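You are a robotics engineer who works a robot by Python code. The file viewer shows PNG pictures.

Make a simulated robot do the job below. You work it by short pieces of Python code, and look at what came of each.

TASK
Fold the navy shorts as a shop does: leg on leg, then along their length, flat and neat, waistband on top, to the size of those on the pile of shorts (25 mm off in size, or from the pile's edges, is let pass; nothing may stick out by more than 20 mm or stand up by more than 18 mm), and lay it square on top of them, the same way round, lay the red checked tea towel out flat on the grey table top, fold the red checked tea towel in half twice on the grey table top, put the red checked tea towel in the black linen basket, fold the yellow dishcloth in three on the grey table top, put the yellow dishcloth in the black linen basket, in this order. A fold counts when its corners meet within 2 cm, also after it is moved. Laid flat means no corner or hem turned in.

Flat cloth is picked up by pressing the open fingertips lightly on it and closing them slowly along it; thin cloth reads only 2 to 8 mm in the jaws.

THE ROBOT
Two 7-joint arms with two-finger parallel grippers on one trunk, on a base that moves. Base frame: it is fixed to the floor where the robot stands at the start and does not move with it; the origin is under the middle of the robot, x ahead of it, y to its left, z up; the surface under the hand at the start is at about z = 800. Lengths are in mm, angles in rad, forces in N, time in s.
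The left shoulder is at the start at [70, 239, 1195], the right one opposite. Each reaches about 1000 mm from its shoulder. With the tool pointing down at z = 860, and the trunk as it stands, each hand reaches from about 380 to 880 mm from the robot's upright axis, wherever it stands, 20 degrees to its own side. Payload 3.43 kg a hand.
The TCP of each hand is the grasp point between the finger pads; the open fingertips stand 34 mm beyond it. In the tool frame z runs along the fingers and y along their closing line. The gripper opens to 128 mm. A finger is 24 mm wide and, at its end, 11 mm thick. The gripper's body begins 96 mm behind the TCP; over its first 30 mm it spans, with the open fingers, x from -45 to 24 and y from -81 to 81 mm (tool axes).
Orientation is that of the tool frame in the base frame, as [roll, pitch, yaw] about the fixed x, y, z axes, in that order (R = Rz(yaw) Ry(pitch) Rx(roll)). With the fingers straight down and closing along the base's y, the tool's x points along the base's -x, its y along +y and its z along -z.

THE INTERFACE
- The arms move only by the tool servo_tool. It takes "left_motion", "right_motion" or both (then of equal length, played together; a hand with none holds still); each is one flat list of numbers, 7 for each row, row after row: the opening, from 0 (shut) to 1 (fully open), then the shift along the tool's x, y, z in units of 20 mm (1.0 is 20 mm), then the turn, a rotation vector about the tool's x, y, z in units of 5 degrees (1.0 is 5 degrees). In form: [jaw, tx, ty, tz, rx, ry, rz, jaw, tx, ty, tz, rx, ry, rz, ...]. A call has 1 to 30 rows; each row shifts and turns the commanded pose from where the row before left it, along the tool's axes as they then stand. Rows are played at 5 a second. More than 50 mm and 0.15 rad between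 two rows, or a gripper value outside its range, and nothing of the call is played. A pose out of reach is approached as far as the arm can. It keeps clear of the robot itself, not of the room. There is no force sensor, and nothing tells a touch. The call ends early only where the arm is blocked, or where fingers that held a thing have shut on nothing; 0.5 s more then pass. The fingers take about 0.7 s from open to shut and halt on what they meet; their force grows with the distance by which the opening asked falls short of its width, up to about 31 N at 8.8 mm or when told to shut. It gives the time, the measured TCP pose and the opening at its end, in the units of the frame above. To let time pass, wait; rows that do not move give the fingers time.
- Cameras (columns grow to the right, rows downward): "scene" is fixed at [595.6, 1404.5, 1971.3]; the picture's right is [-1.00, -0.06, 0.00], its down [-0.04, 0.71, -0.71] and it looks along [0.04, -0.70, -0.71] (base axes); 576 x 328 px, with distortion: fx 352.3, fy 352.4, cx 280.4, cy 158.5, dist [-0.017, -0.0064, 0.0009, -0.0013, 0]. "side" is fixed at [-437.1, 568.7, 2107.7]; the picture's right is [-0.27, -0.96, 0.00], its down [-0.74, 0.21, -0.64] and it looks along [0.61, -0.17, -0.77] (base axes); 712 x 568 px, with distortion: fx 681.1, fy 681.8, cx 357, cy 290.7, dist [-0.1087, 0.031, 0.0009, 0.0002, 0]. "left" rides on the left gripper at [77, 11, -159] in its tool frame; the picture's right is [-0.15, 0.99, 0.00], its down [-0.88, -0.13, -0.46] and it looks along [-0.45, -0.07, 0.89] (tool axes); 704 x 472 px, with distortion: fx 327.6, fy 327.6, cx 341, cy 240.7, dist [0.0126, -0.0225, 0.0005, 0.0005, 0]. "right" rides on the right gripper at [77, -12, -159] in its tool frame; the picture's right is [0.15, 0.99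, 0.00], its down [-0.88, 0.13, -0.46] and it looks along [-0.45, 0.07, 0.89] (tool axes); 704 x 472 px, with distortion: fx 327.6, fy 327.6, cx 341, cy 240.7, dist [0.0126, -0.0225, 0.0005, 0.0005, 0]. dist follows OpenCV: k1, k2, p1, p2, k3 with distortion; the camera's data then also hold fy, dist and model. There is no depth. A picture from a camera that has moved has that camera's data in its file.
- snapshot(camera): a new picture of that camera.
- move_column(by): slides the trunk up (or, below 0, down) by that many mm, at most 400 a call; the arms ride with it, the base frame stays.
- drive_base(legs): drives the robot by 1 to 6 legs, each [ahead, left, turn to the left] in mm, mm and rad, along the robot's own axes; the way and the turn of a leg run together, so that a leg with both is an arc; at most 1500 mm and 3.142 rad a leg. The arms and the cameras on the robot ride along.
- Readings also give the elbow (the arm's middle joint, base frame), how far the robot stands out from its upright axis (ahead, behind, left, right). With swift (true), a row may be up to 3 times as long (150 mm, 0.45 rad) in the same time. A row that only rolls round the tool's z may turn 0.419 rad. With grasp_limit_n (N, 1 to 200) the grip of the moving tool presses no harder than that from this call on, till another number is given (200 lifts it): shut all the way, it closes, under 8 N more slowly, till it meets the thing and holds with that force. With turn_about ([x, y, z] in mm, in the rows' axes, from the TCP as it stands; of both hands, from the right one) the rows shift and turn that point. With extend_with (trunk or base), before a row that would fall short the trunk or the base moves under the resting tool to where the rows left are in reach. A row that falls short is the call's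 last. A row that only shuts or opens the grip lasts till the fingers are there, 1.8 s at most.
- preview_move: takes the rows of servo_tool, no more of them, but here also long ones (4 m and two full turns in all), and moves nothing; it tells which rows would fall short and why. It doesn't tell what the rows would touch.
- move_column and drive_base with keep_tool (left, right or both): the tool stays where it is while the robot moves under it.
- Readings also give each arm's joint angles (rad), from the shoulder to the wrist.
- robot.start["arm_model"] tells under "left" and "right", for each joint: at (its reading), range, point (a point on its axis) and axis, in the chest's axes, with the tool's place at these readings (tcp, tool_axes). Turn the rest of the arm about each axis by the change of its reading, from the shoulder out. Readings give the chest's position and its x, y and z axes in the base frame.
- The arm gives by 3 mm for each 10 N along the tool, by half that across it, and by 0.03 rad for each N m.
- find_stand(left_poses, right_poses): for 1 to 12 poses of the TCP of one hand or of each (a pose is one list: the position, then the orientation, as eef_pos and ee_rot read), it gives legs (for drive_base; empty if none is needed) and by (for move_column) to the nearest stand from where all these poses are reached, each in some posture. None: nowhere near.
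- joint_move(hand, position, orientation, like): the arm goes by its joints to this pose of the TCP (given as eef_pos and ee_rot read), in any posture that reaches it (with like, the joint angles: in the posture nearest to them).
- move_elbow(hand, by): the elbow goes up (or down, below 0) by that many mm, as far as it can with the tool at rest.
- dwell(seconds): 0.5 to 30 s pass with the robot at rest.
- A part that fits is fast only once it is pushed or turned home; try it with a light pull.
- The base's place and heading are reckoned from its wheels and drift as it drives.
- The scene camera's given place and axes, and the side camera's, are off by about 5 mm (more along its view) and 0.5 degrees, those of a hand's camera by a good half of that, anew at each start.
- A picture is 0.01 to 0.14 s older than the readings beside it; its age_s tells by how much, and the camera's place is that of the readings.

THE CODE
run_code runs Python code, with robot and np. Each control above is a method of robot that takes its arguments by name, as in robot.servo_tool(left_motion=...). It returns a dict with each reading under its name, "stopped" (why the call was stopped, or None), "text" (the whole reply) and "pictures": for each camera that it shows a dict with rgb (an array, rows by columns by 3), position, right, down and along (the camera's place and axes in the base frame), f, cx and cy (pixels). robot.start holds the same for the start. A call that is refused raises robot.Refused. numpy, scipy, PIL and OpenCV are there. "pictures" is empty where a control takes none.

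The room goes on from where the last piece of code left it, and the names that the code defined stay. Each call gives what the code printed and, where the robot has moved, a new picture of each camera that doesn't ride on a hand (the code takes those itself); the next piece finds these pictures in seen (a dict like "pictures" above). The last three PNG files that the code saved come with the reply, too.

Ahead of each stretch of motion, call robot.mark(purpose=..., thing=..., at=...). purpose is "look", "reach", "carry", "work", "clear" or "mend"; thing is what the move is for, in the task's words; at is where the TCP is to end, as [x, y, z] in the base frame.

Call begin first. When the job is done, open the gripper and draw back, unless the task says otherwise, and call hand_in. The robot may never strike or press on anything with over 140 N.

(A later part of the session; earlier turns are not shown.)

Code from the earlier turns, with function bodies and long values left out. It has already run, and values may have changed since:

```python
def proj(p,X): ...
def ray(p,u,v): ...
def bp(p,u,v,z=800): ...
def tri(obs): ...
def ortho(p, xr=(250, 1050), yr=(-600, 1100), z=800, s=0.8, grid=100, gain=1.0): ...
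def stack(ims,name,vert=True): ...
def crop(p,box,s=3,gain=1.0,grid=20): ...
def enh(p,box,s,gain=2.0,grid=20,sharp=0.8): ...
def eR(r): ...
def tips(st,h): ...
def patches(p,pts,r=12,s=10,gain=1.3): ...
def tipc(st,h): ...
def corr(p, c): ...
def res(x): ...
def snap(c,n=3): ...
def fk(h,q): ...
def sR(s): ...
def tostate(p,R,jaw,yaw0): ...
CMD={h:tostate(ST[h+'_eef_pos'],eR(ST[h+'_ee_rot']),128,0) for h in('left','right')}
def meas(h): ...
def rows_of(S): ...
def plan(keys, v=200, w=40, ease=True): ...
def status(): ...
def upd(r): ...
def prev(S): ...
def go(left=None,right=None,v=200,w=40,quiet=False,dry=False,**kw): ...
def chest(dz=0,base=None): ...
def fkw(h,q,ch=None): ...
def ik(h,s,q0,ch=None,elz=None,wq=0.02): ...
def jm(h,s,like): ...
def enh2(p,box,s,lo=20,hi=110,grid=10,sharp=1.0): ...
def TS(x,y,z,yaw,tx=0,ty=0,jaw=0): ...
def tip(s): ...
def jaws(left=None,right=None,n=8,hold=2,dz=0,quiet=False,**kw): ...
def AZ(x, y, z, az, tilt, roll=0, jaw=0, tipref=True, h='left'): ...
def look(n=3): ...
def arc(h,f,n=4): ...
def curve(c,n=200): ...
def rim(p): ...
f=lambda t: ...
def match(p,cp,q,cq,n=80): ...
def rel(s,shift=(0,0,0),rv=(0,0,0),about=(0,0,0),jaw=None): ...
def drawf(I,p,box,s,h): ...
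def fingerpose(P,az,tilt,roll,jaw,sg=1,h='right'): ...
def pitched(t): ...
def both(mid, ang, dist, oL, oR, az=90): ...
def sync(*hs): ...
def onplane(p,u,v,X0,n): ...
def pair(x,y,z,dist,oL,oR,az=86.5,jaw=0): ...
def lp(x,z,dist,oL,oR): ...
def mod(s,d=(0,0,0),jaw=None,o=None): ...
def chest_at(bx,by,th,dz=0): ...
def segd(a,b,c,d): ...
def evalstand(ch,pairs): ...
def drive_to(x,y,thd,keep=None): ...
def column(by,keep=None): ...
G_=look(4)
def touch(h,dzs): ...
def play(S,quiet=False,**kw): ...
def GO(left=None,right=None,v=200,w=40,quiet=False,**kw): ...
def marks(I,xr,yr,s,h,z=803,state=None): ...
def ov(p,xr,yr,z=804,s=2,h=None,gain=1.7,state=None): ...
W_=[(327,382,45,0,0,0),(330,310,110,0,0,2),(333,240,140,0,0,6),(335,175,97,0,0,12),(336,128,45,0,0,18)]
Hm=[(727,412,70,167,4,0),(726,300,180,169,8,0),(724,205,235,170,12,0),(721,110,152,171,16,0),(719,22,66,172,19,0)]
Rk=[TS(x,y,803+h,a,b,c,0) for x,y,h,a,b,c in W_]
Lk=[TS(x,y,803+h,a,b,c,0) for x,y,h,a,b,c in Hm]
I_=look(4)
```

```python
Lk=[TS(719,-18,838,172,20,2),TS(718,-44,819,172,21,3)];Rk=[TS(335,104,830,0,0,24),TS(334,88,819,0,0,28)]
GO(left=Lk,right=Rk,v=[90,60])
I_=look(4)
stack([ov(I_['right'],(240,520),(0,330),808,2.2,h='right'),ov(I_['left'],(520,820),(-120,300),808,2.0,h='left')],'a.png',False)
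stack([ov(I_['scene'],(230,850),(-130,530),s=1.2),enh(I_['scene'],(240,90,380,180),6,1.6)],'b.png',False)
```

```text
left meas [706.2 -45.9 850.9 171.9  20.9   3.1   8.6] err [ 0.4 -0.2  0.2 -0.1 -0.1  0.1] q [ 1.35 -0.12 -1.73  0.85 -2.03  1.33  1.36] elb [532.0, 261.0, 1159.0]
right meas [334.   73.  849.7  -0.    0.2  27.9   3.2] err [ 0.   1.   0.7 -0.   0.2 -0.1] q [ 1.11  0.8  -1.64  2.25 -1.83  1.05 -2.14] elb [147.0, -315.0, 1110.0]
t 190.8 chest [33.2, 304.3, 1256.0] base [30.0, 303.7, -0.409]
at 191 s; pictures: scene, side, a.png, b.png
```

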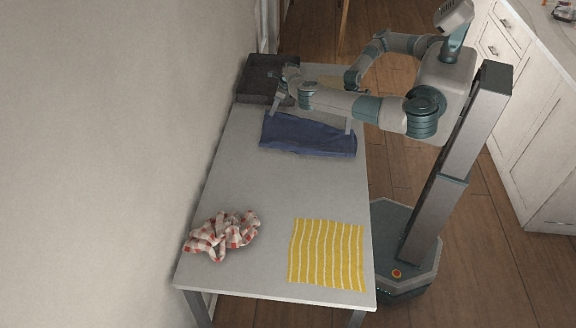

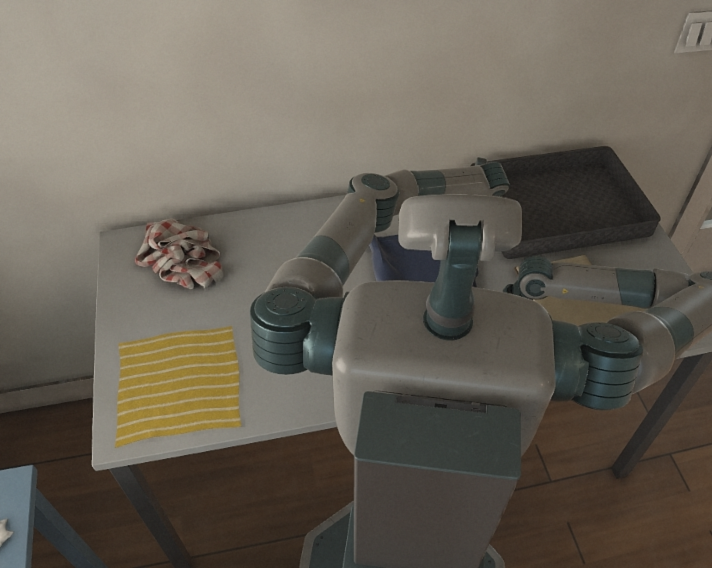

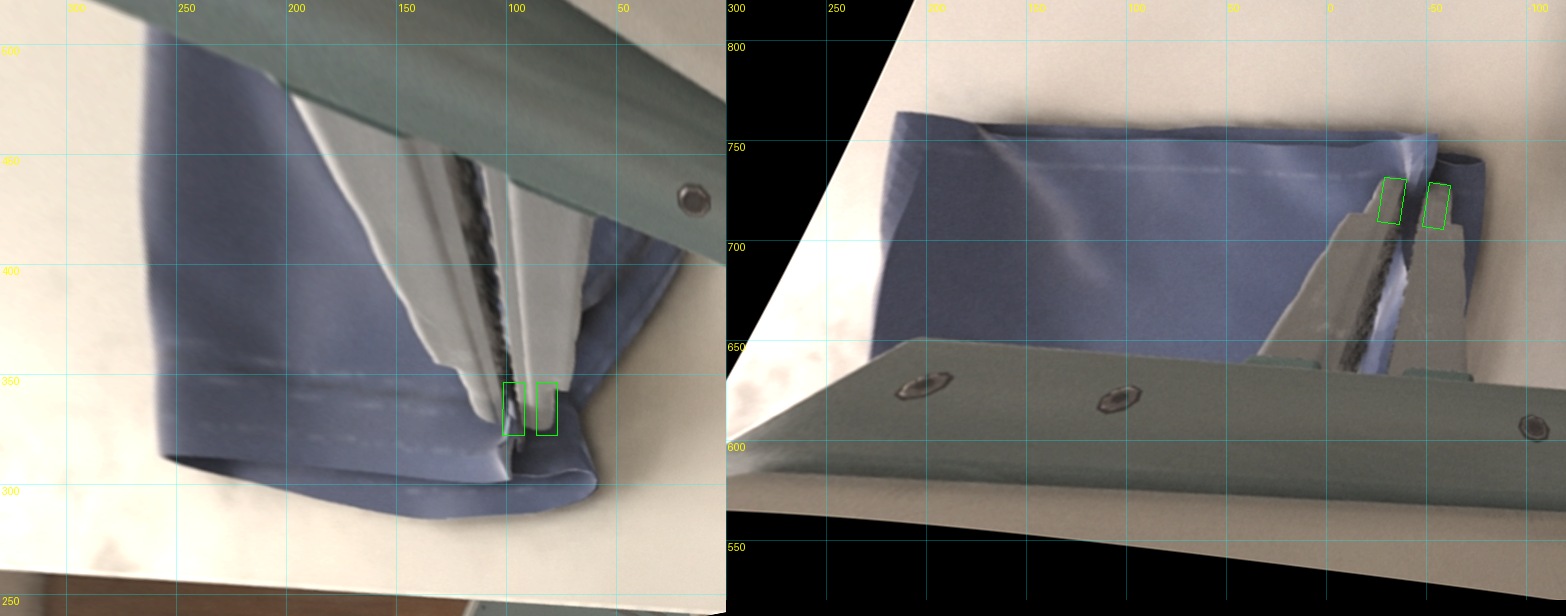

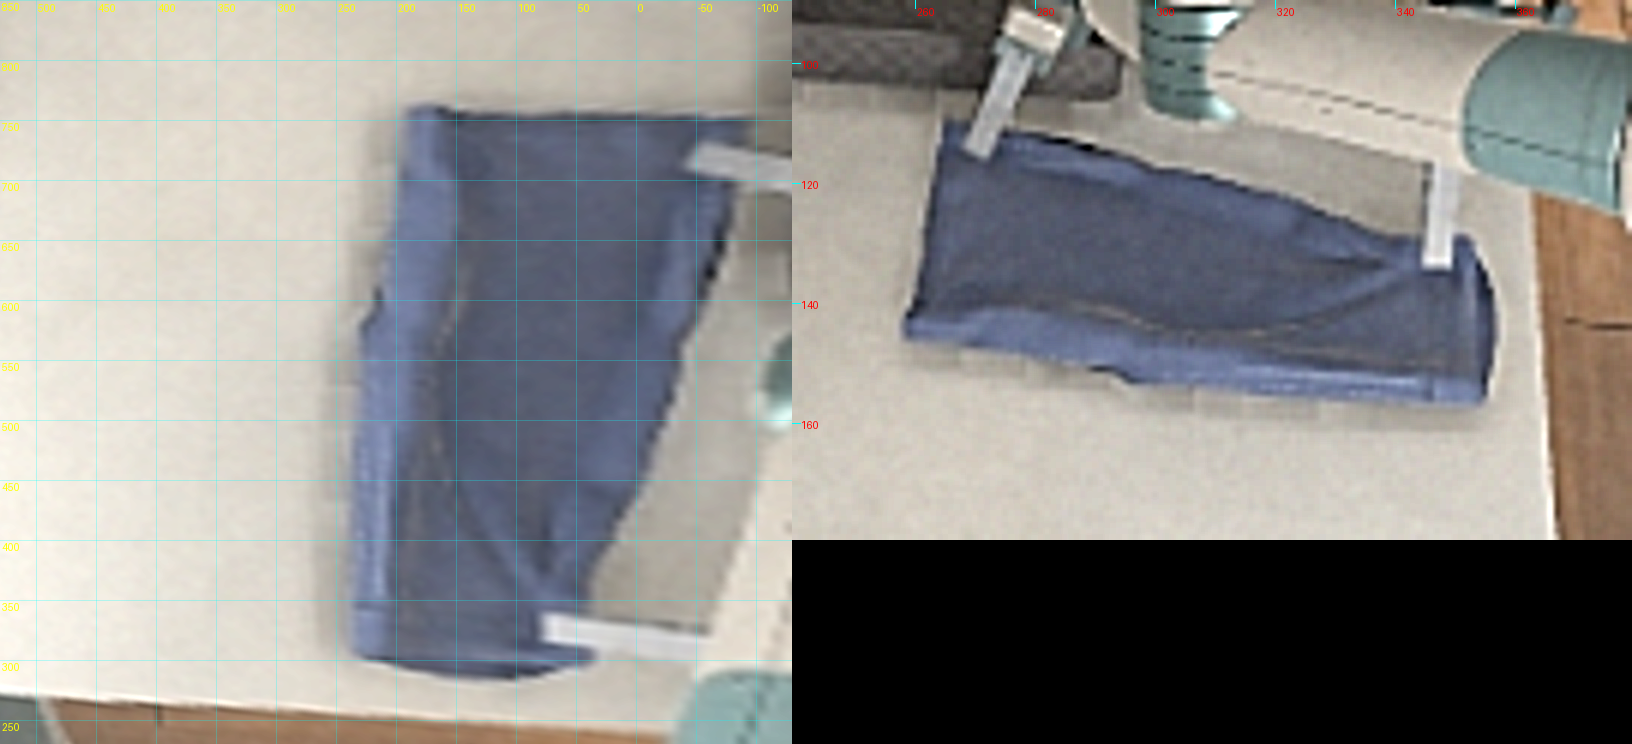

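```python
l,r_=CMD['left'].copy(),CMD['right'].copy()
robot.mark(purpose='clear',thing='navy shorts',at=mod(l,(0,-30,120))[:3].round().tolist())
SL=[l,mod(l,(0,-1,0),14),mod(l,(0,-3,0),22),mod(l,(0,-8,0),22),mod(l,(0,-20,0),22),mod(l,(0,-32,3),22),mod(l,(0,-38,22),22),mod(l,(-8,-30,60),26),mod(l,(-20,-10,100),40),mod(l,(-35,20,135),60),mod(l,(-45,45,160),80),mod(l,(-50,55,170),90)]
SR=[r_,mod(r_,(0,-1,1),12),mod(r_,(0,-3,2),20),mod(r_,(0,-8,2),20),mod(r_,(0,-22,1),20),mod(r_,(0,-38,1),20),mod(r_,(0,-48,15),20),mod(r_,(4,-45,45),26,[-3,0,26]),mod(r_,(10,-35,75),40,[-8,0,24]),mod(r_,(16,-25,100),60,[-14,2,22]),mod(r_,(20,-15,115),75,[-20,3,20]),mod(r_,(22,-10,120),85,[-24,3,20])]
S={'left':np.array(SL),'right':np.array(SR)}
if 'every row' in prev(S)['text']:
    play(S)
    I_=look(4)
    stack([ov(I_['right'],(240,560),(-30,330),812,2.0),ov(I_['left'],(420,820),(-120,300),812,1.8)],'a.png',False)
    stack([ov(I_['scene'],(230,850),(-130,530),s=1.2),enh(I_['scene'],(240,90,380,180),6,1.6)],'b.png',False)
```

```text
preview 11 rows: every row is in reach
left meas [ 655.5    8.3 1020.9  172.1   21.2    3.1   90. ] err [-0.3 -1.   0.2  0.1  0.2  0.1] q [ 1.58  0.1  -1.63  1.41 -1.91  1.63  1.59] elb [586.0, 336.0, 1260.0]
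right meas [353.6  67.3 971.1 -24.1   3.3  19.7  85. ] err [-0.7  0.9  0.2 -0.1  0.3 -0.3] q [ 1.35  0.74 -1.52  2.4  -1.7   1.28 -1.5 ] elb [194.0, -315.0, 1185.0]
t 193.6 chest [33.4, 304.4, 1255.7] base [29.9, 303.7, -0.409]
at 194 s; pictures: scene, side, a.png, b.png
```

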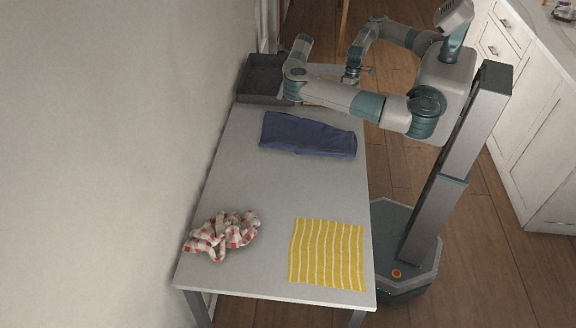

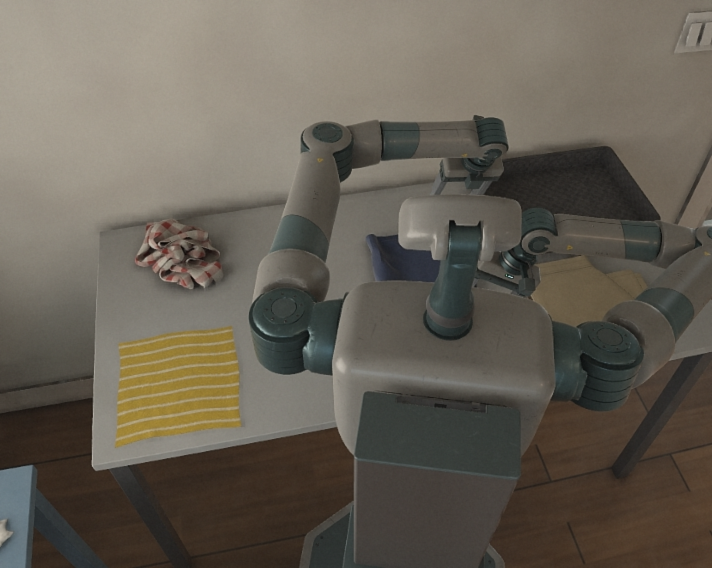

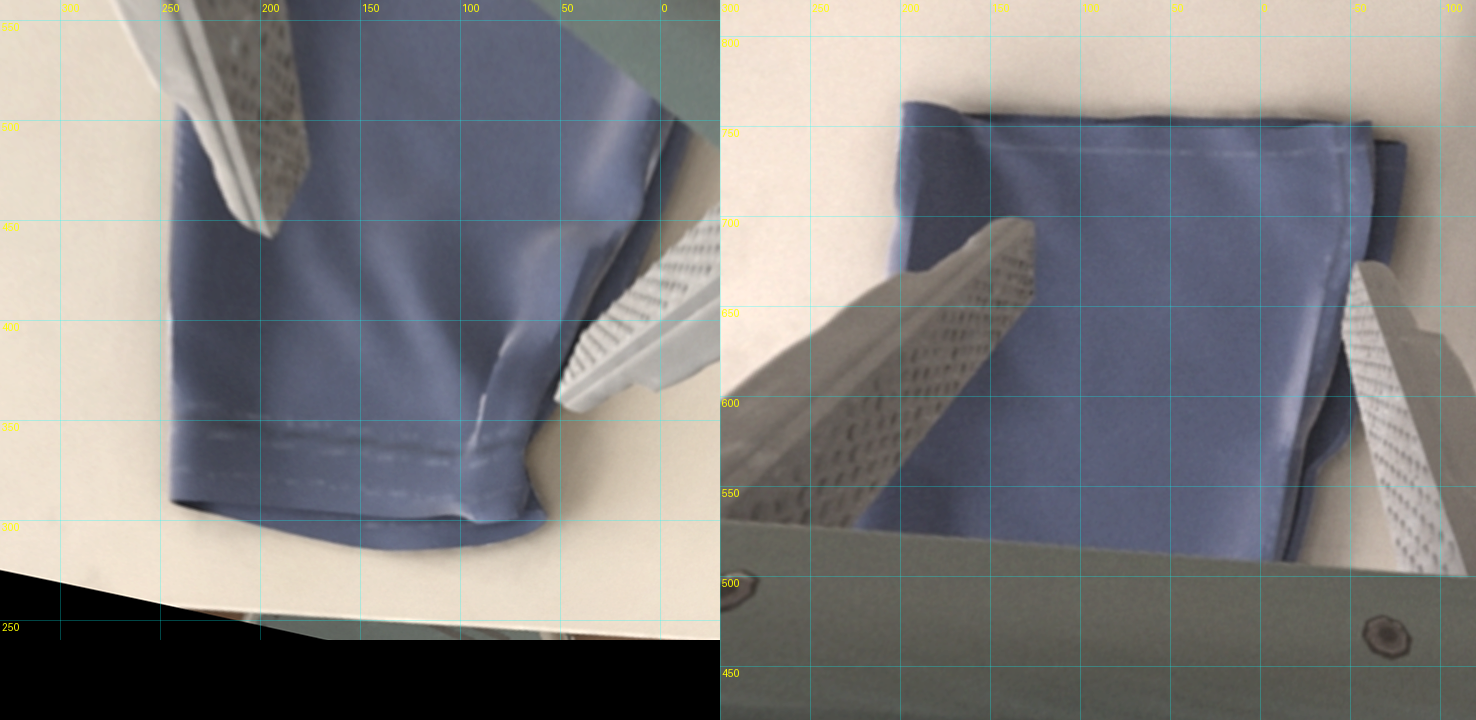

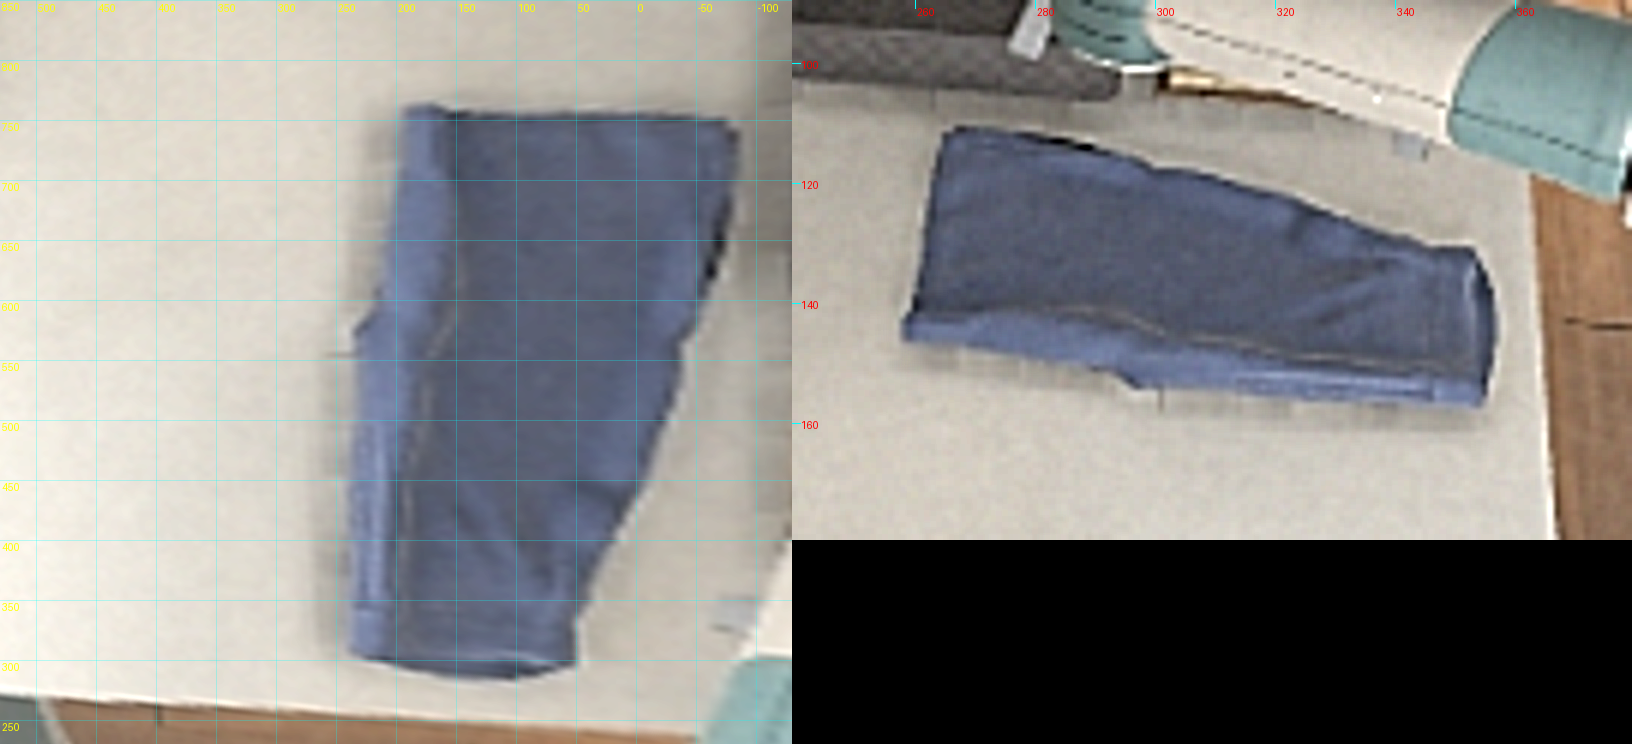

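```python
f3=[(TS(318,222,806,90,0,-20),TS(312,85,806,-90,0,20)),(TS(570,220,1050,90,6,-20),TS(566,82,1050,-90,6,20)),(TS(830,218,830,90,15,-20),TS(826,80,830,-90,18,20)),
 (TS(580,215,806,90,0,-10),TS(575,5,806,-90,0,10)),(TS(545,-150,1120,90,10,-10),TS(535,-360,1120,-90,10,10)),(TS(300,-155,850,90,0,-10),TS(290,-365,850,-90,0,10))]
for bx,by,th,dz in[(35,50,-2,120),(35,0,-2,120),(20,30,-8,120),(50,20,-5,120),(10,0,-5,100),(50,60,-12,130)]:
    w_,dm,out=evalstand(chest_at(bx,by,th,dz),f3);print(bx,by,th,dz,round(w_),round(dm),[(o[0][0],float(o[1][1]),float(o[1][3]),o[2]) for o in out])
stack([ov(G_['side'],(230,600),(-500,-80),828,2,gain=1.4),ov(I_['side'],(230,600),(-500,-80),828,2,gain=1.4)],'a.png',False)
enh(I_['right'],(0,0,704,340),1.6,1.5,50).save('b.png')
```

```text
35 50 -2 120 0 160 [('l', 1.06, 2.46, 0), ('r', 0.39, 2.3, 0), ('l', 0.98, 2.15, 0), ('r', 0.39, 1.99, 0), ('l', 0.54, 1.08, 0), ('r', 0.11, 0.92, 0), ('l', 0.75, 1.82, 0), ('r', 0.42, 1.71, 0), ('l', -0.01, 1.73, 0), ('r', 1.32, 2.08, 0), ('l', -0.15, 1.99, 0), ('r', 1.59, 2.39, 0)]
35 0 -2 120 0 160 [('l', 1.2, 2.44, 0), ('r', 0.26, 2.21, 0), ('l', 1.09, 2.13, 0), ('r', 0.28, 1.92, 0), ('l', 0.6, 1.06, 0), ('r', -0.0, 0.81, 0), ('l', 0.85, 1.82, 0), ('r', 0.31, 1.64, 0), ('l', 0.1, 1.86, 0), ('r', 1.24, 2.15, 0), ('l', -0.04, 2.12, 0), ('r', 1.48, 2.48, 0)]
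20 30 -8 120 0 160 [('l', 1.21, 2.46, 0), ('r', 0.27, 2.18, 0), ('l', 1.16, 2.17, 0), ('r', 0.22, 1.82, 0), ('l', 0.7, 1.12, 0), ('r', -0.2, 0.48, 0), ('l', 0.91, 1.85, 0), ('r', 0.23, 1.53, 0), ('l', 0.16, 1.83, 0), ('r', 1.1, 2.0, 0), ('l', -0.01, 2.08, 0), ('r', 1.39, 2.36, 0)]
50 20 -5 120 0 160 [('l', 1.2, 2.49, 0), ('r', 0.27, 2.25, 0), ('l', 1.15, 2.22, 0), ('r', 0.26, 1.95, 0), ('l', 0.7, 1.21, 0), ('r', -0.0, 0.87, 0), ('l', 0.9, 1.91, 0), ('r', 0.3, 1.67, 0), ('l', 0.11, 1.89, 0), ('r', 1.22, 2.14, 0), ('l', -0.07, 2.12, 0), ('r', 1.49, 2.45, 0)]
10 0 -5 100 0 160 [('l', 1.26, 2.45, 0), ('r', 0.22, 2.18, 0), ('l', 1.13, 2.09, 0), ('r', 0.21, 1.79, 0), ('l', 0.64, 1.02, 0), ('r', -0.18, 0.49, 0), ('l', 0.9, 1.81, 0), ('r', 0.23, 1.54, 0), ('l', 0.17, 1.82, 0), ('r', 1.1, 2.03, 0), ('l', 0.02, 2.14, 0), ('r', 1.4, 2.44, 0)]
50 60 -12 130 11 161 [('l', 1.14, 2.49, 6), ('r', 0.3, 2.23, 0), ('l', 1.23, 2.32, 0), ('r', 0.22, 1.9, 0), ('l', 0.82, 1.33, 0), ('r', -0.14, 0.68, 0), ('l', 0.96, 1.97, 0), ('r', 0.24, 1.59, 0), ('l', 0.15, 1.89, 0), ('r', 1.09, 2.0, 0), ('l', -0.05, 2.06, 0), ('r', 1.4, 2.32, 0)]
at 194 s; pictures: a.png, b.png
```

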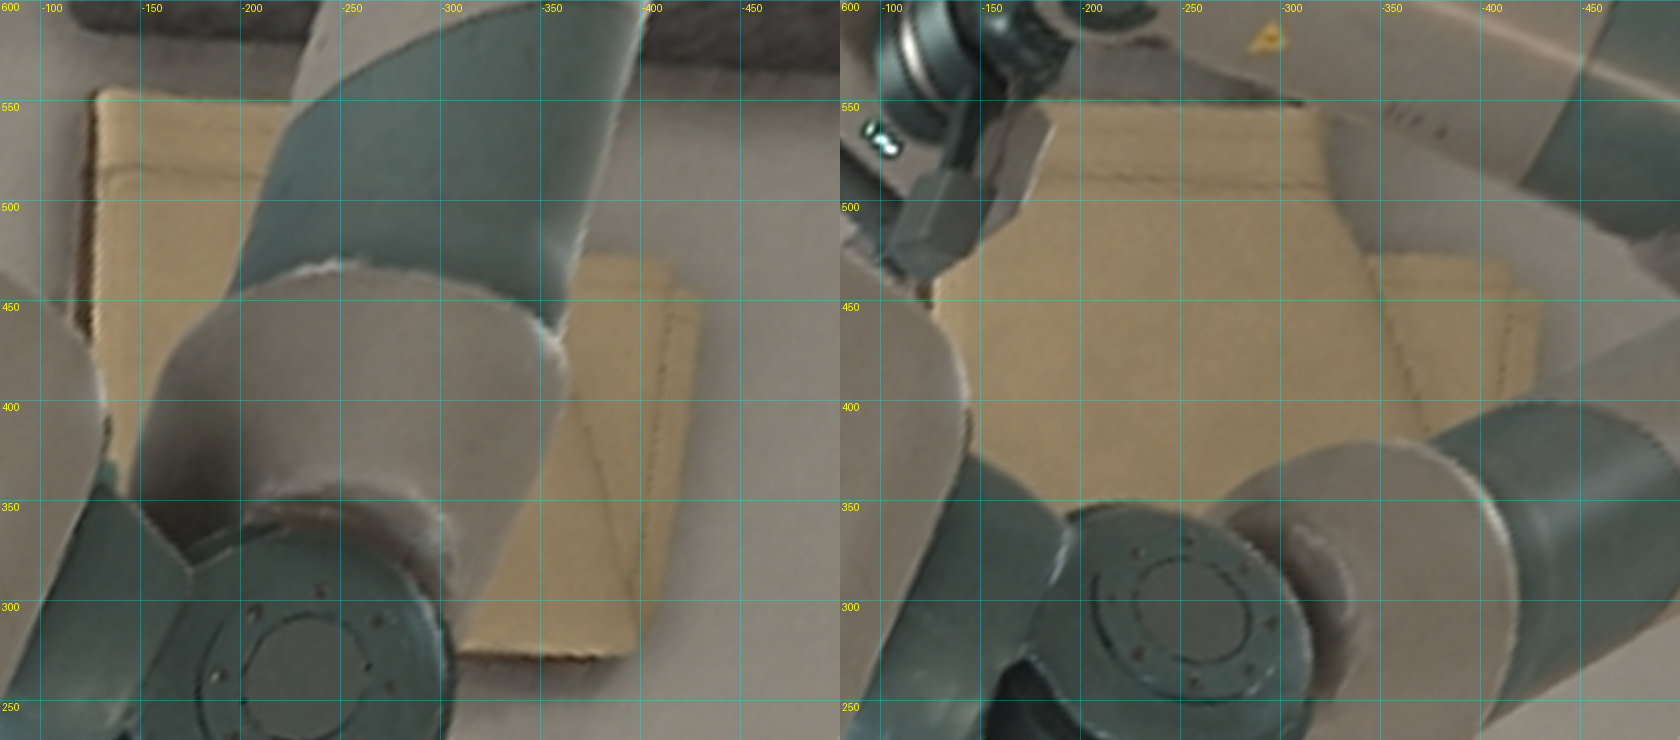

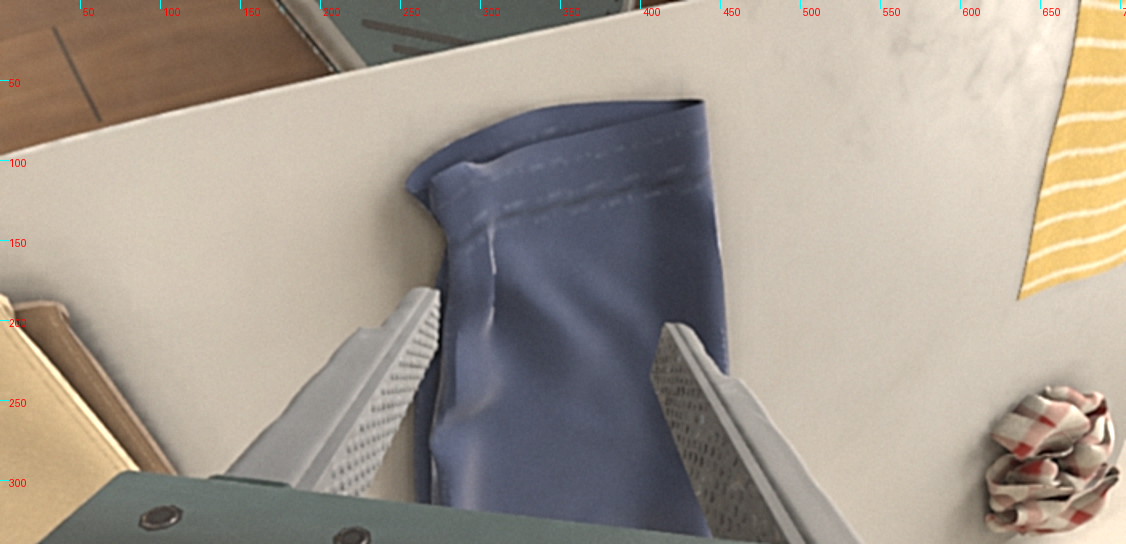

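```python
robot.mark(purpose='reach',thing='navy shorts',at=[410,-85,1030])
column(60)
drive_to(25,30,-4)
J_=look(5)
stack([ov(J_['right'],(230,800),(-480,300),828,1.2,gain=1.4),ov(J_['left'],(230,800),(-480,300),812,1.2,gain=1.4)],'a.png',False)
stack([ov(J_['side'],(230,850),(-130,400),804,1.3),ov(J_['scene'],(230,850),(-130,400),804,1.3)],'b.png',False)
```

```text
left meas [ 656.1    8.2 1080.7  172.2   21.1    3.3   90. ] err [0. 0. 0. 0. 0. 0.] q [ 1.59  0.1  -1.64  1.41 -1.9   1.62  1.59] elb [586.0, 336.0, 1324.0]
right meas [ 353.9   66.9 1030.   -24.     3.3   19.8   85. ] err [0. 0. 0. 0. 0. 0.] q [ 1.36  0.75 -1.54  2.39 -1.7   1.26 -1.5 ] elb [193.0, -316.0, 1247.0]
t 195.0 chest [34.0, 304.3, 1315.4] base [29.9, 303.7, -0.409]
left meas [ 715.9  -33.7 1080.4  191.8   18.8   10.2   90. ] err [0. 0. 0. 0. 0. 0.] q [ 1.59  0.1  -1.64  1.41 -1.9   1.62  1.59] elb [540.0, 252.0, 1323.0]
right meas [ 411.8  -79.9 1030.7   -4.4   -3.6   19.8   85. ] err [0. 0. 0. 0. 0. 0.] q [ 1.36  0.75 -1.54  2.4  -1.69  1.26 -1.5 ] elb [389.0, -494.0, 1248.0]
t 197.4 chest [30.9, 35.9, 1315.4] base [25.6, 38.7, -0.063]
at 197 s; pictures: scene, side, a.png, b.png
```

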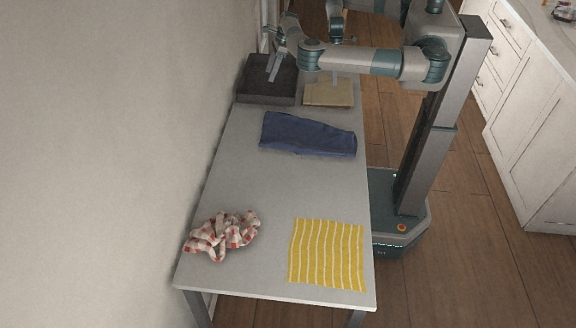

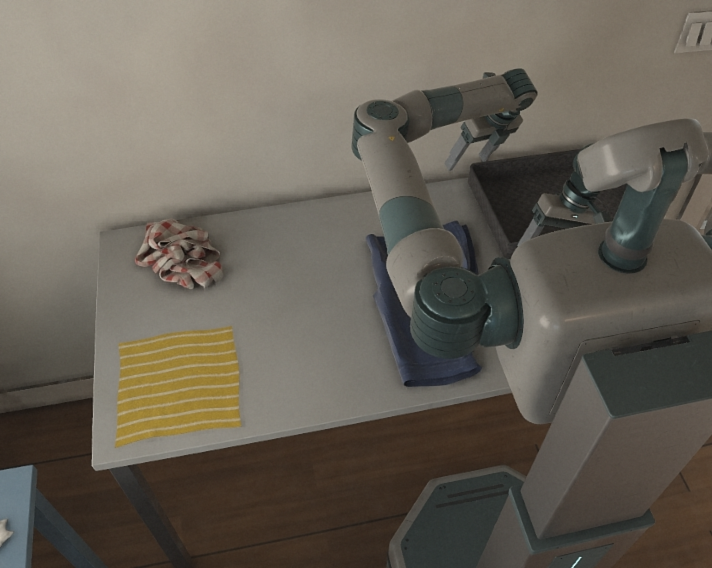

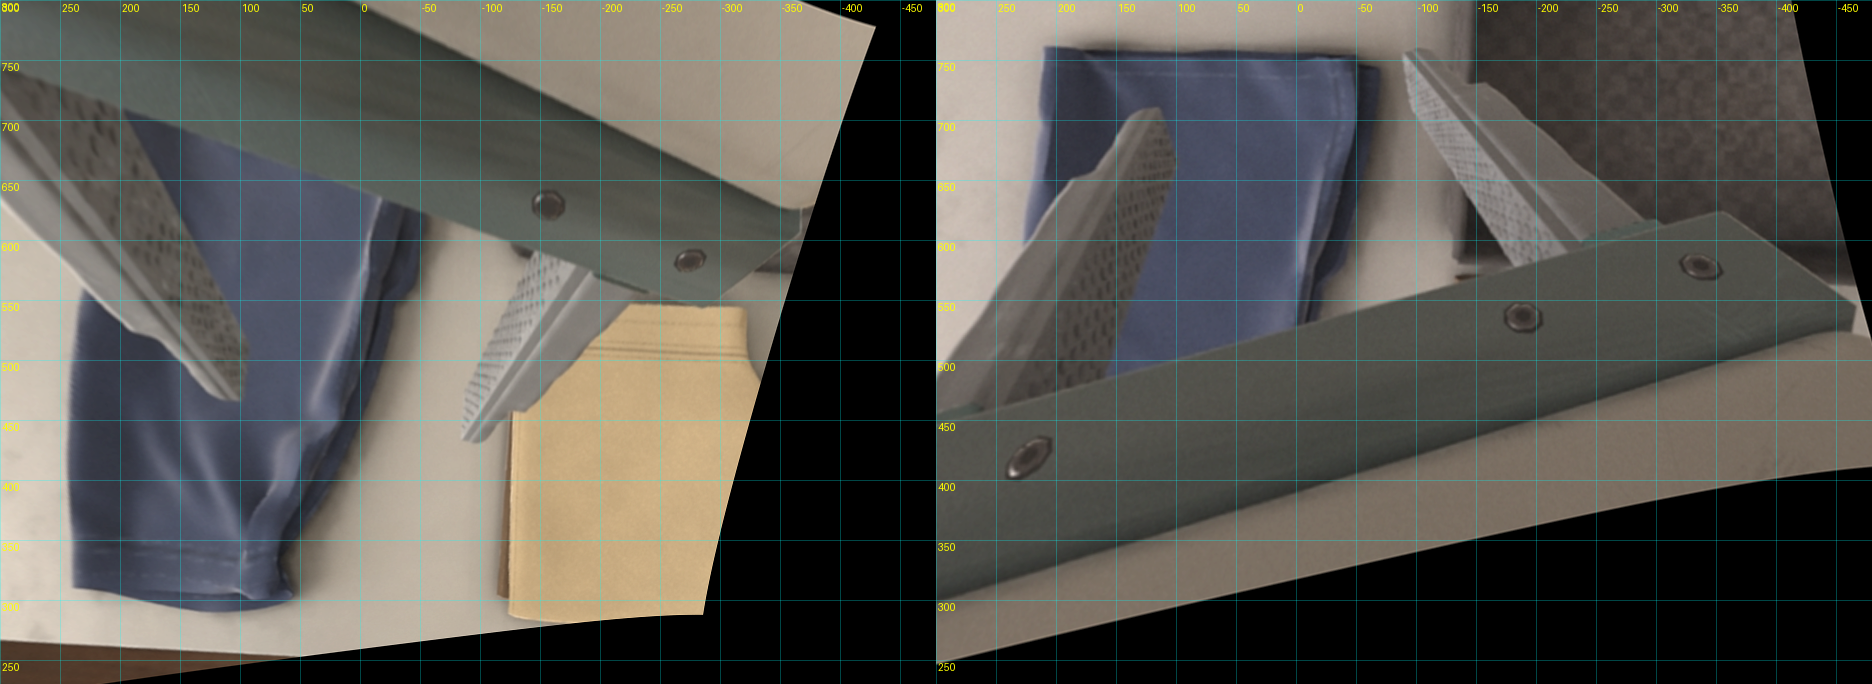

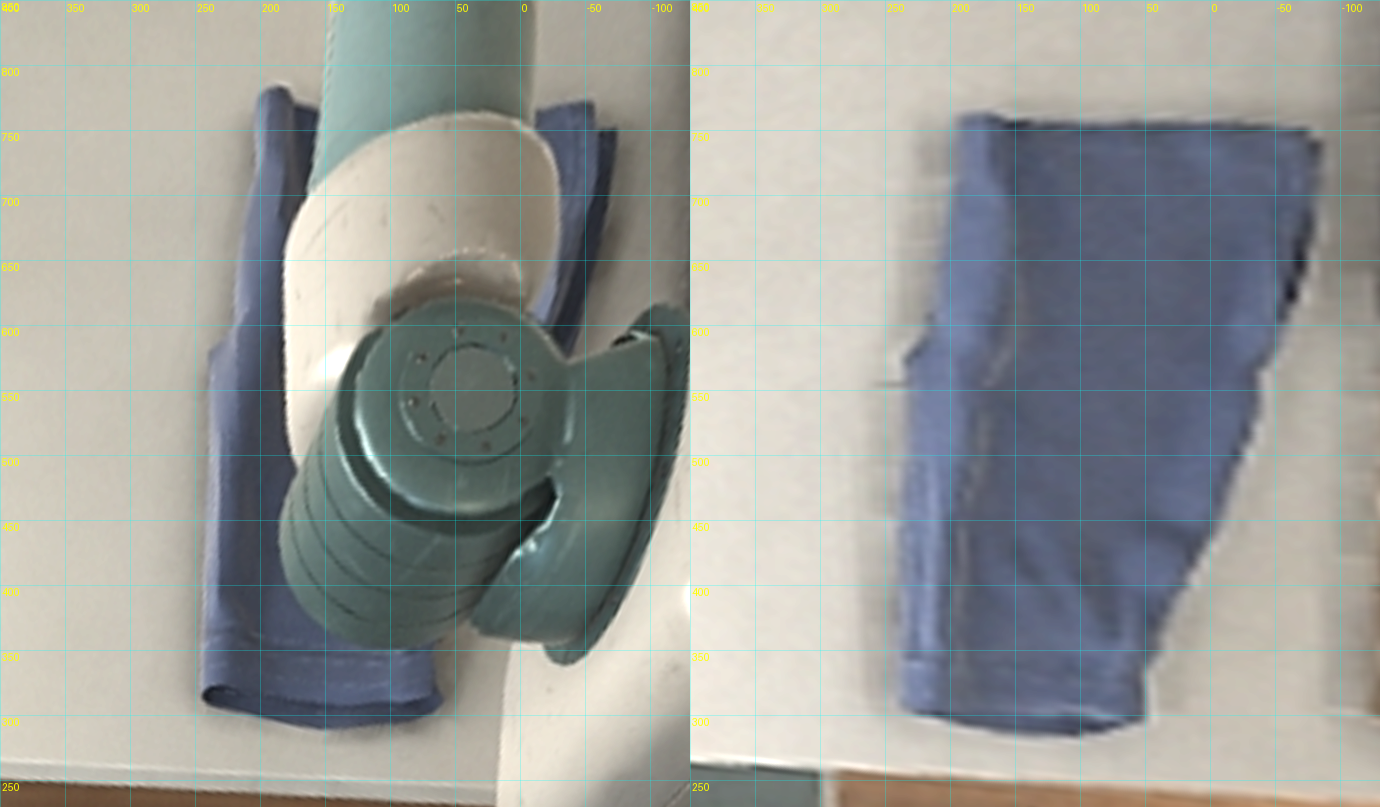

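```python
robot.mark(purpose='work',thing='navy shorts',at=TS(490,230,808,90,0,-14)[:3].round().tolist())
Lk=[TS(600,130,980,140,8,-4,90),TS(495,232,880,92,0,-14,90),TS(490,230,805.5,90,0,-14,90)]
Rk=[TS(360,0,950,-50,0,20,75),TS(316,75,900,-88,0,20,66),TS(312,80,880,-90,0,20,66)]
GO(left=Lk,right=Rk,v=[200,200,90])
upd(robot.dwell(seconds=0.5))
K1=look(3)
robot.mark(purpose='reach',thing='navy shorts',at=TS(320,222,870,90,0,-20)[:3].round().tolist())
GO(left=[TS(485,232,870,90,0,-15,85),TS(400,230,890,90,0,-18,70),TS(322,224,875,90,0,-20,62)],v=[110,180,160])
K2=look(3)
stack([enh(k['scene'],(250,105,370,170),8,1.6) for k in(J_,K1,K2)],'a.png')
stack([ov(K2['left'],(240,620),(0,330),812,2.2,h='left'),ov(K2['right'],(240,620),(0,330),812,2.2,h='right')],'b.png',False)
```

```text
left meas [489.8 241.  840.4  90.   -0.2 -14.2  90. ] err [-0.2  2.8  1.9 -0.  -0.2 -0.2] q [ 1.2   0.96 -1.85  2.08 -2.    0.95 -0.29] elb [383.0, 588.0, 1210.0]
right meas [311.4  69.8 912.1 -89.9   0.1  19.8  67.7] err [-0.6  1.4  0.2  0.1  0.1 -0.2] q [ 0.87  0.31 -1.57  2.4  -2.32  1.57  0.32] elb [391.0, -327.0, 1048.0]
t 203.0 chest [28.9, 39.8, 1315.9] base [25.6, 38.7, -0.063]
Traceback (most recent call last):
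  File "code78", line 9, in <module>
    GO(left=[TS(485,232,870,90,0,-15,85),TS(400,230,890,90,0,-18,70),TS(322,224,875,90,0,-20,62)],v=[110,180,160])
    ~~^^^^^^^^^^^^^^^^^^^^^^^^^^^^^^^^^^^^^^^^^^^^^^^^^^^^^^^^^^^^^^^^^^^^^^^^^^^^^^^^^^^^^^^^^^^^^^^^^^^^^^^^^^^^
  File "code62", line 20, in GO
    if 'every row' not in r['text']: raise RuntimeError('preview: '+r['text'][:700])
                                     ^^^^^^^^^^^^^^^^^^^^^^^^^^^^^^^^^^^^^^^^^^^^^^^
RuntimeError: preview: left hand would fall short: row 7, 8, 9 (row 7: joint 4 at its end (1 is at the shoulder); short by 8.0 mm and 0.0 rad; the last pose is in reach with the trunk moved by 50.0 mm; with extend_with the robot looks for a place from which the rows are in reach)
at 203 s; pictures: scene, side
```

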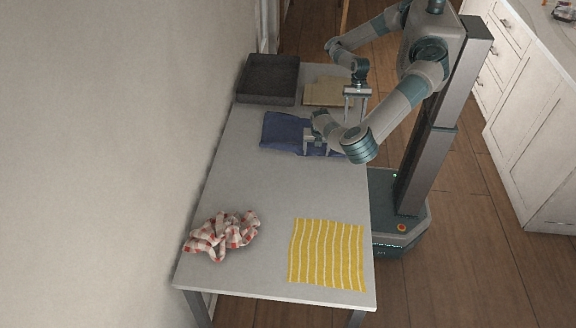

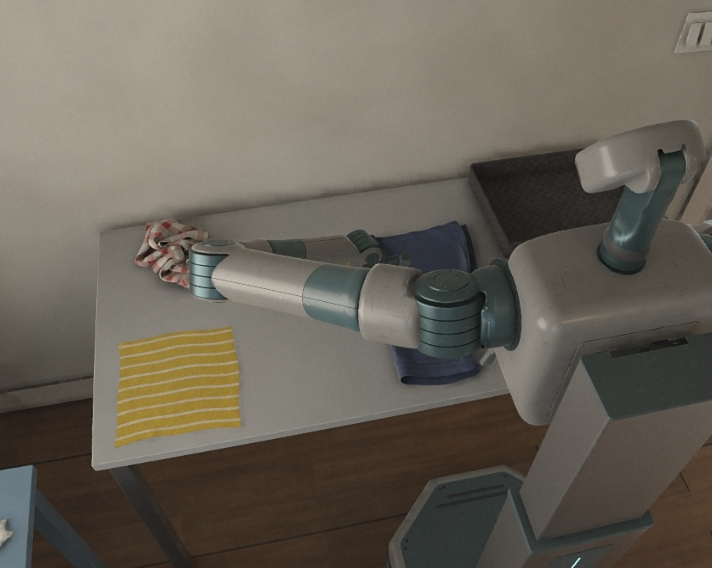

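```python
GO(left=[TS(485,234,865,90,0,-18,85),TS(400,230,872,90,0,-25,70),TS(325,226,855,90,0,-28,62)],v=[110,180,140])
K2=look(3)
stack([enh(k['scene'],(250,105,370,170),8,1.6) for k in(J_,K1,K2)],'a.png')
stack([ov(K2['left'],(240,620),(0,330),812,2.2,h='left'),ov(K2['right'],(240,620),(0,330),812,2.2,h='right')],'b.png',False)
```

```text
left meas [324.5 243.  883.9  90.2   0.1 -28.   61.9] err [-0.5  1.  -1.1  0.2  0.1 -0. ] q [ 1.    1.26 -1.87  2.5  -2.33  0.77 -0.13] elb [268.0, 661.0, 1221.0]
right meas [312.4  69.4 911.8 -89.9   0.1  19.8  67.7] err [ 0.4  1.  -0.1  0.1  0.1 -0.2] q [ 0.87  0.31 -1.57  2.4  -2.32  1.56  0.31] elb [392.0, -328.0, 1048.0]
t 206.6 chest [28.6, 40.2, 1315.1] base [25.6, 38.7, -0.063]
at 207 s; pictures: scene, side, a.png, b.png
```

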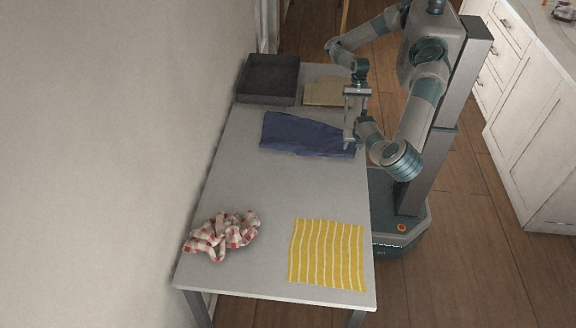

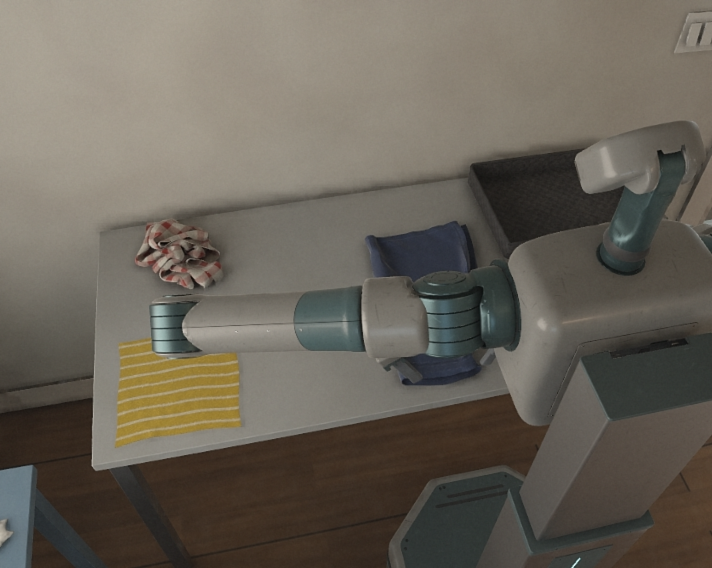

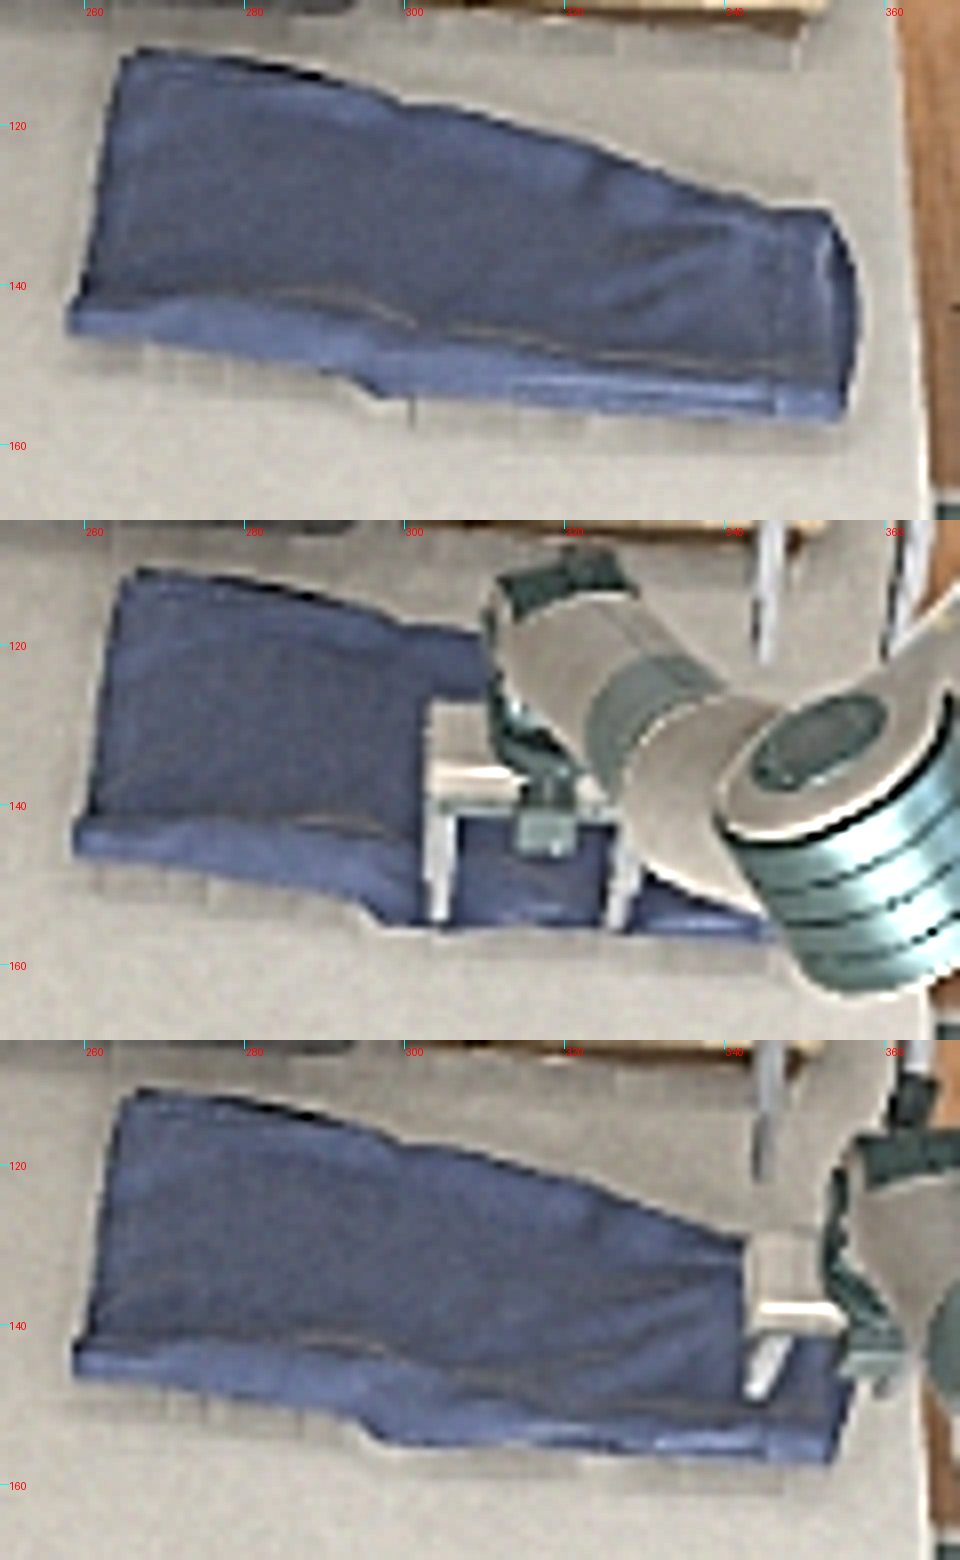

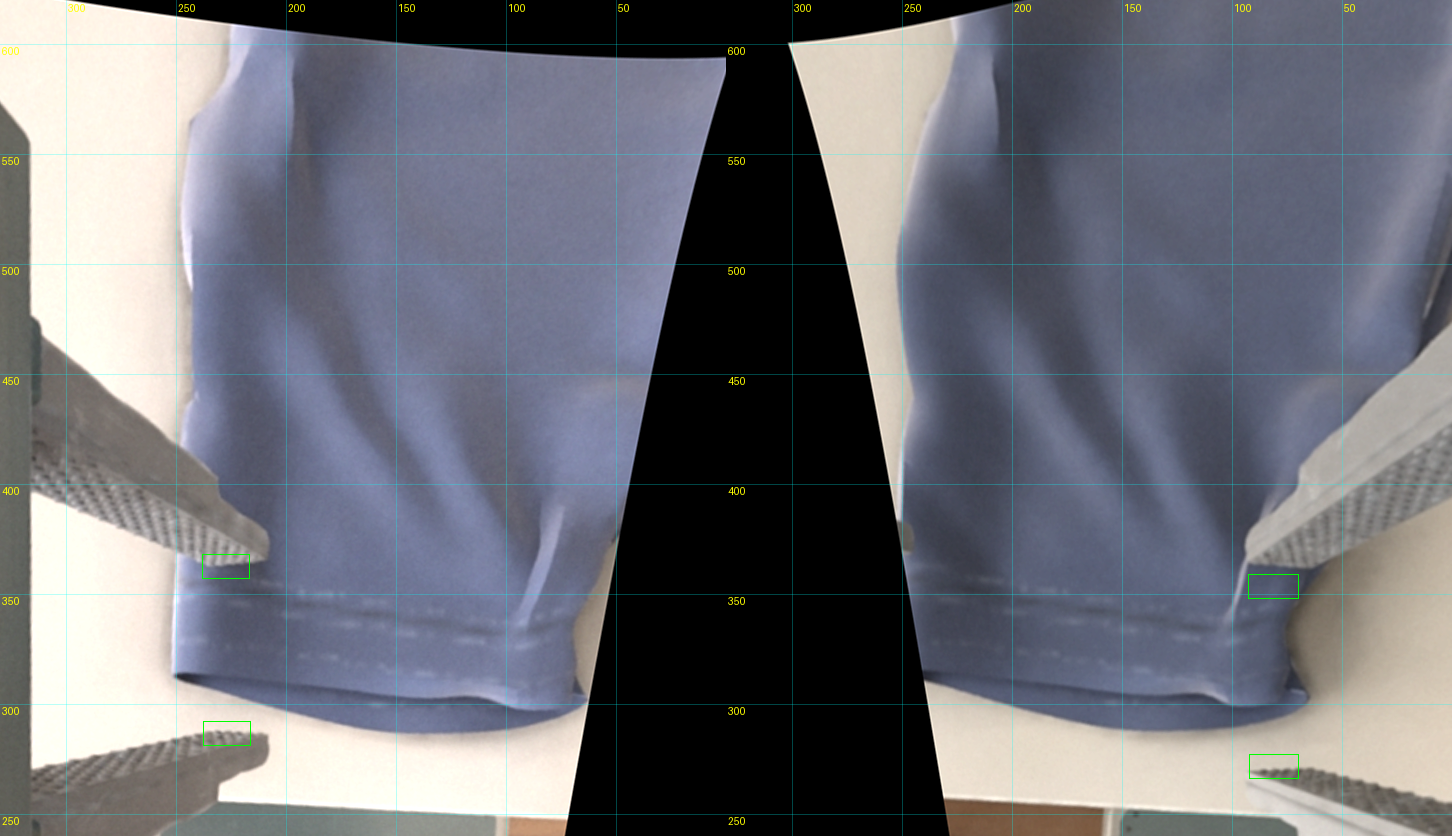

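```python
def fcorners(s,sg):
    R=sR(s);o=s[6]/2+1.5
    return np.array([s[:3]+R@[x,sg*y,34] for x in(12,-12) for y in(o,o+11)])
def pinch_state(P,yaw,tx,ty,jaw,zin,zout,u,maxt=9):
    # P: xy of the inner finger's pad; u: unit xy from outer to inner finger
    u=np.array(u,float)
    def mk(a):
        s=TS(0,0,0,yaw,tx+a*u[0],ty+a*u[1],jaw);sg=1 if sR(s)[:2,1]@u>0 else -1
        return s,sg,fcorners(s,sg)[:,2].min(),fcorners(s,-sg)[:,2].min()
    aa=np.linspace(-maxt,maxt,181);a=aa[np.argmin([abs(mk(a)[2]-mk(a)[3]-(zin-zout)) for a in aa])]
    s,sg,zi,zo=mk(a);pad=s[:3]+sR(s)@[0,sg*(jaw/2+1.5),34]
    s[:2]+=np.array(P)-pad[:2];s[2]+=min(zin-zi,zout-zo) if False else (zin-zi+zout-zo)/2
    return s
def pinch_seq(P,yaw,tx,ty,jaw,zin,zout,u,n=8,slide=0.0,end=6):
    u=np.array(u,float)
    S=[pinch_state(np.array(P)-u*slide*(jaw-j),yaw,tx,ty,j,zin,zout,u) for j in np.linspace(jaw,end,n+1)]
    b=S[-1].copy();b[6]=0;return S+[b,b]
PL=pinch_seq([350,224],88,0,-27,56,803.0,799.2,[1,0],slide=.15);PR=pinch_seq([343,93],-92,0,20,60,803.0,799.2,[1,0],slide=.15)
print(np.array(PL)[[0,4,8]],np.array(PR)[[0,4,8]])
robot.mark(purpose='reach',thing='navy shorts',at=PL[0][:3].round().tolist())
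GO(left=[mod(PL[0],(0,0,20)),PL[0]],right=[mod(PR[0],(0,0,25)),PR[0]],v=[100,50])
K2=look(2)
stack([ov(K2['left'],(260,400),(130,290),806,4.5,h='left'),ov(K2['right'],(260,400),(30,190),806,4.5,h='right')],'b.png',False)
```

```text
[[319.24 240.08 837.09  88.     2.3  -27.    56.  ]
 [326.97 239.67 837.19  88.     4.1  -27.    31.  ]
 [332.94 239.35 837.26  88.     9.   -27.     6.  ]] [[309.42  82.76 837.39 -92.     3.7   20.    60.  ]
 [317.89  82.27 837.48 -92.     5.4   20.    33.  ]
 [325.24  81.69 837.57 -92.     9.    20.     6.  ]]
left meas [319.2 240.6 839.1  88.1   2.7 -27.2  58. ] err [-0.   0.5  2.   0.1  0.4 -0.2] q [ 0.88  1.2  -1.88  2.43 -2.54  0.74 -0.07] elb [271.0, 652.0, 1193.0]
right meas [309.4  83.6 839.7 -91.7   4.   19.8  61.9] err [-0.   0.8  2.3  0.3  0.3 -0.2] q [ 0.77  0.31 -1.68  2.27 -2.55  1.47  0.29] elb [359.0, -325.0, 1014.0]
t 208.3 chest [27.1, 40.0, 1316.6] base [25.6, 38.7, -0.062]
at 208 s; pictures: scene, side, b.png
```

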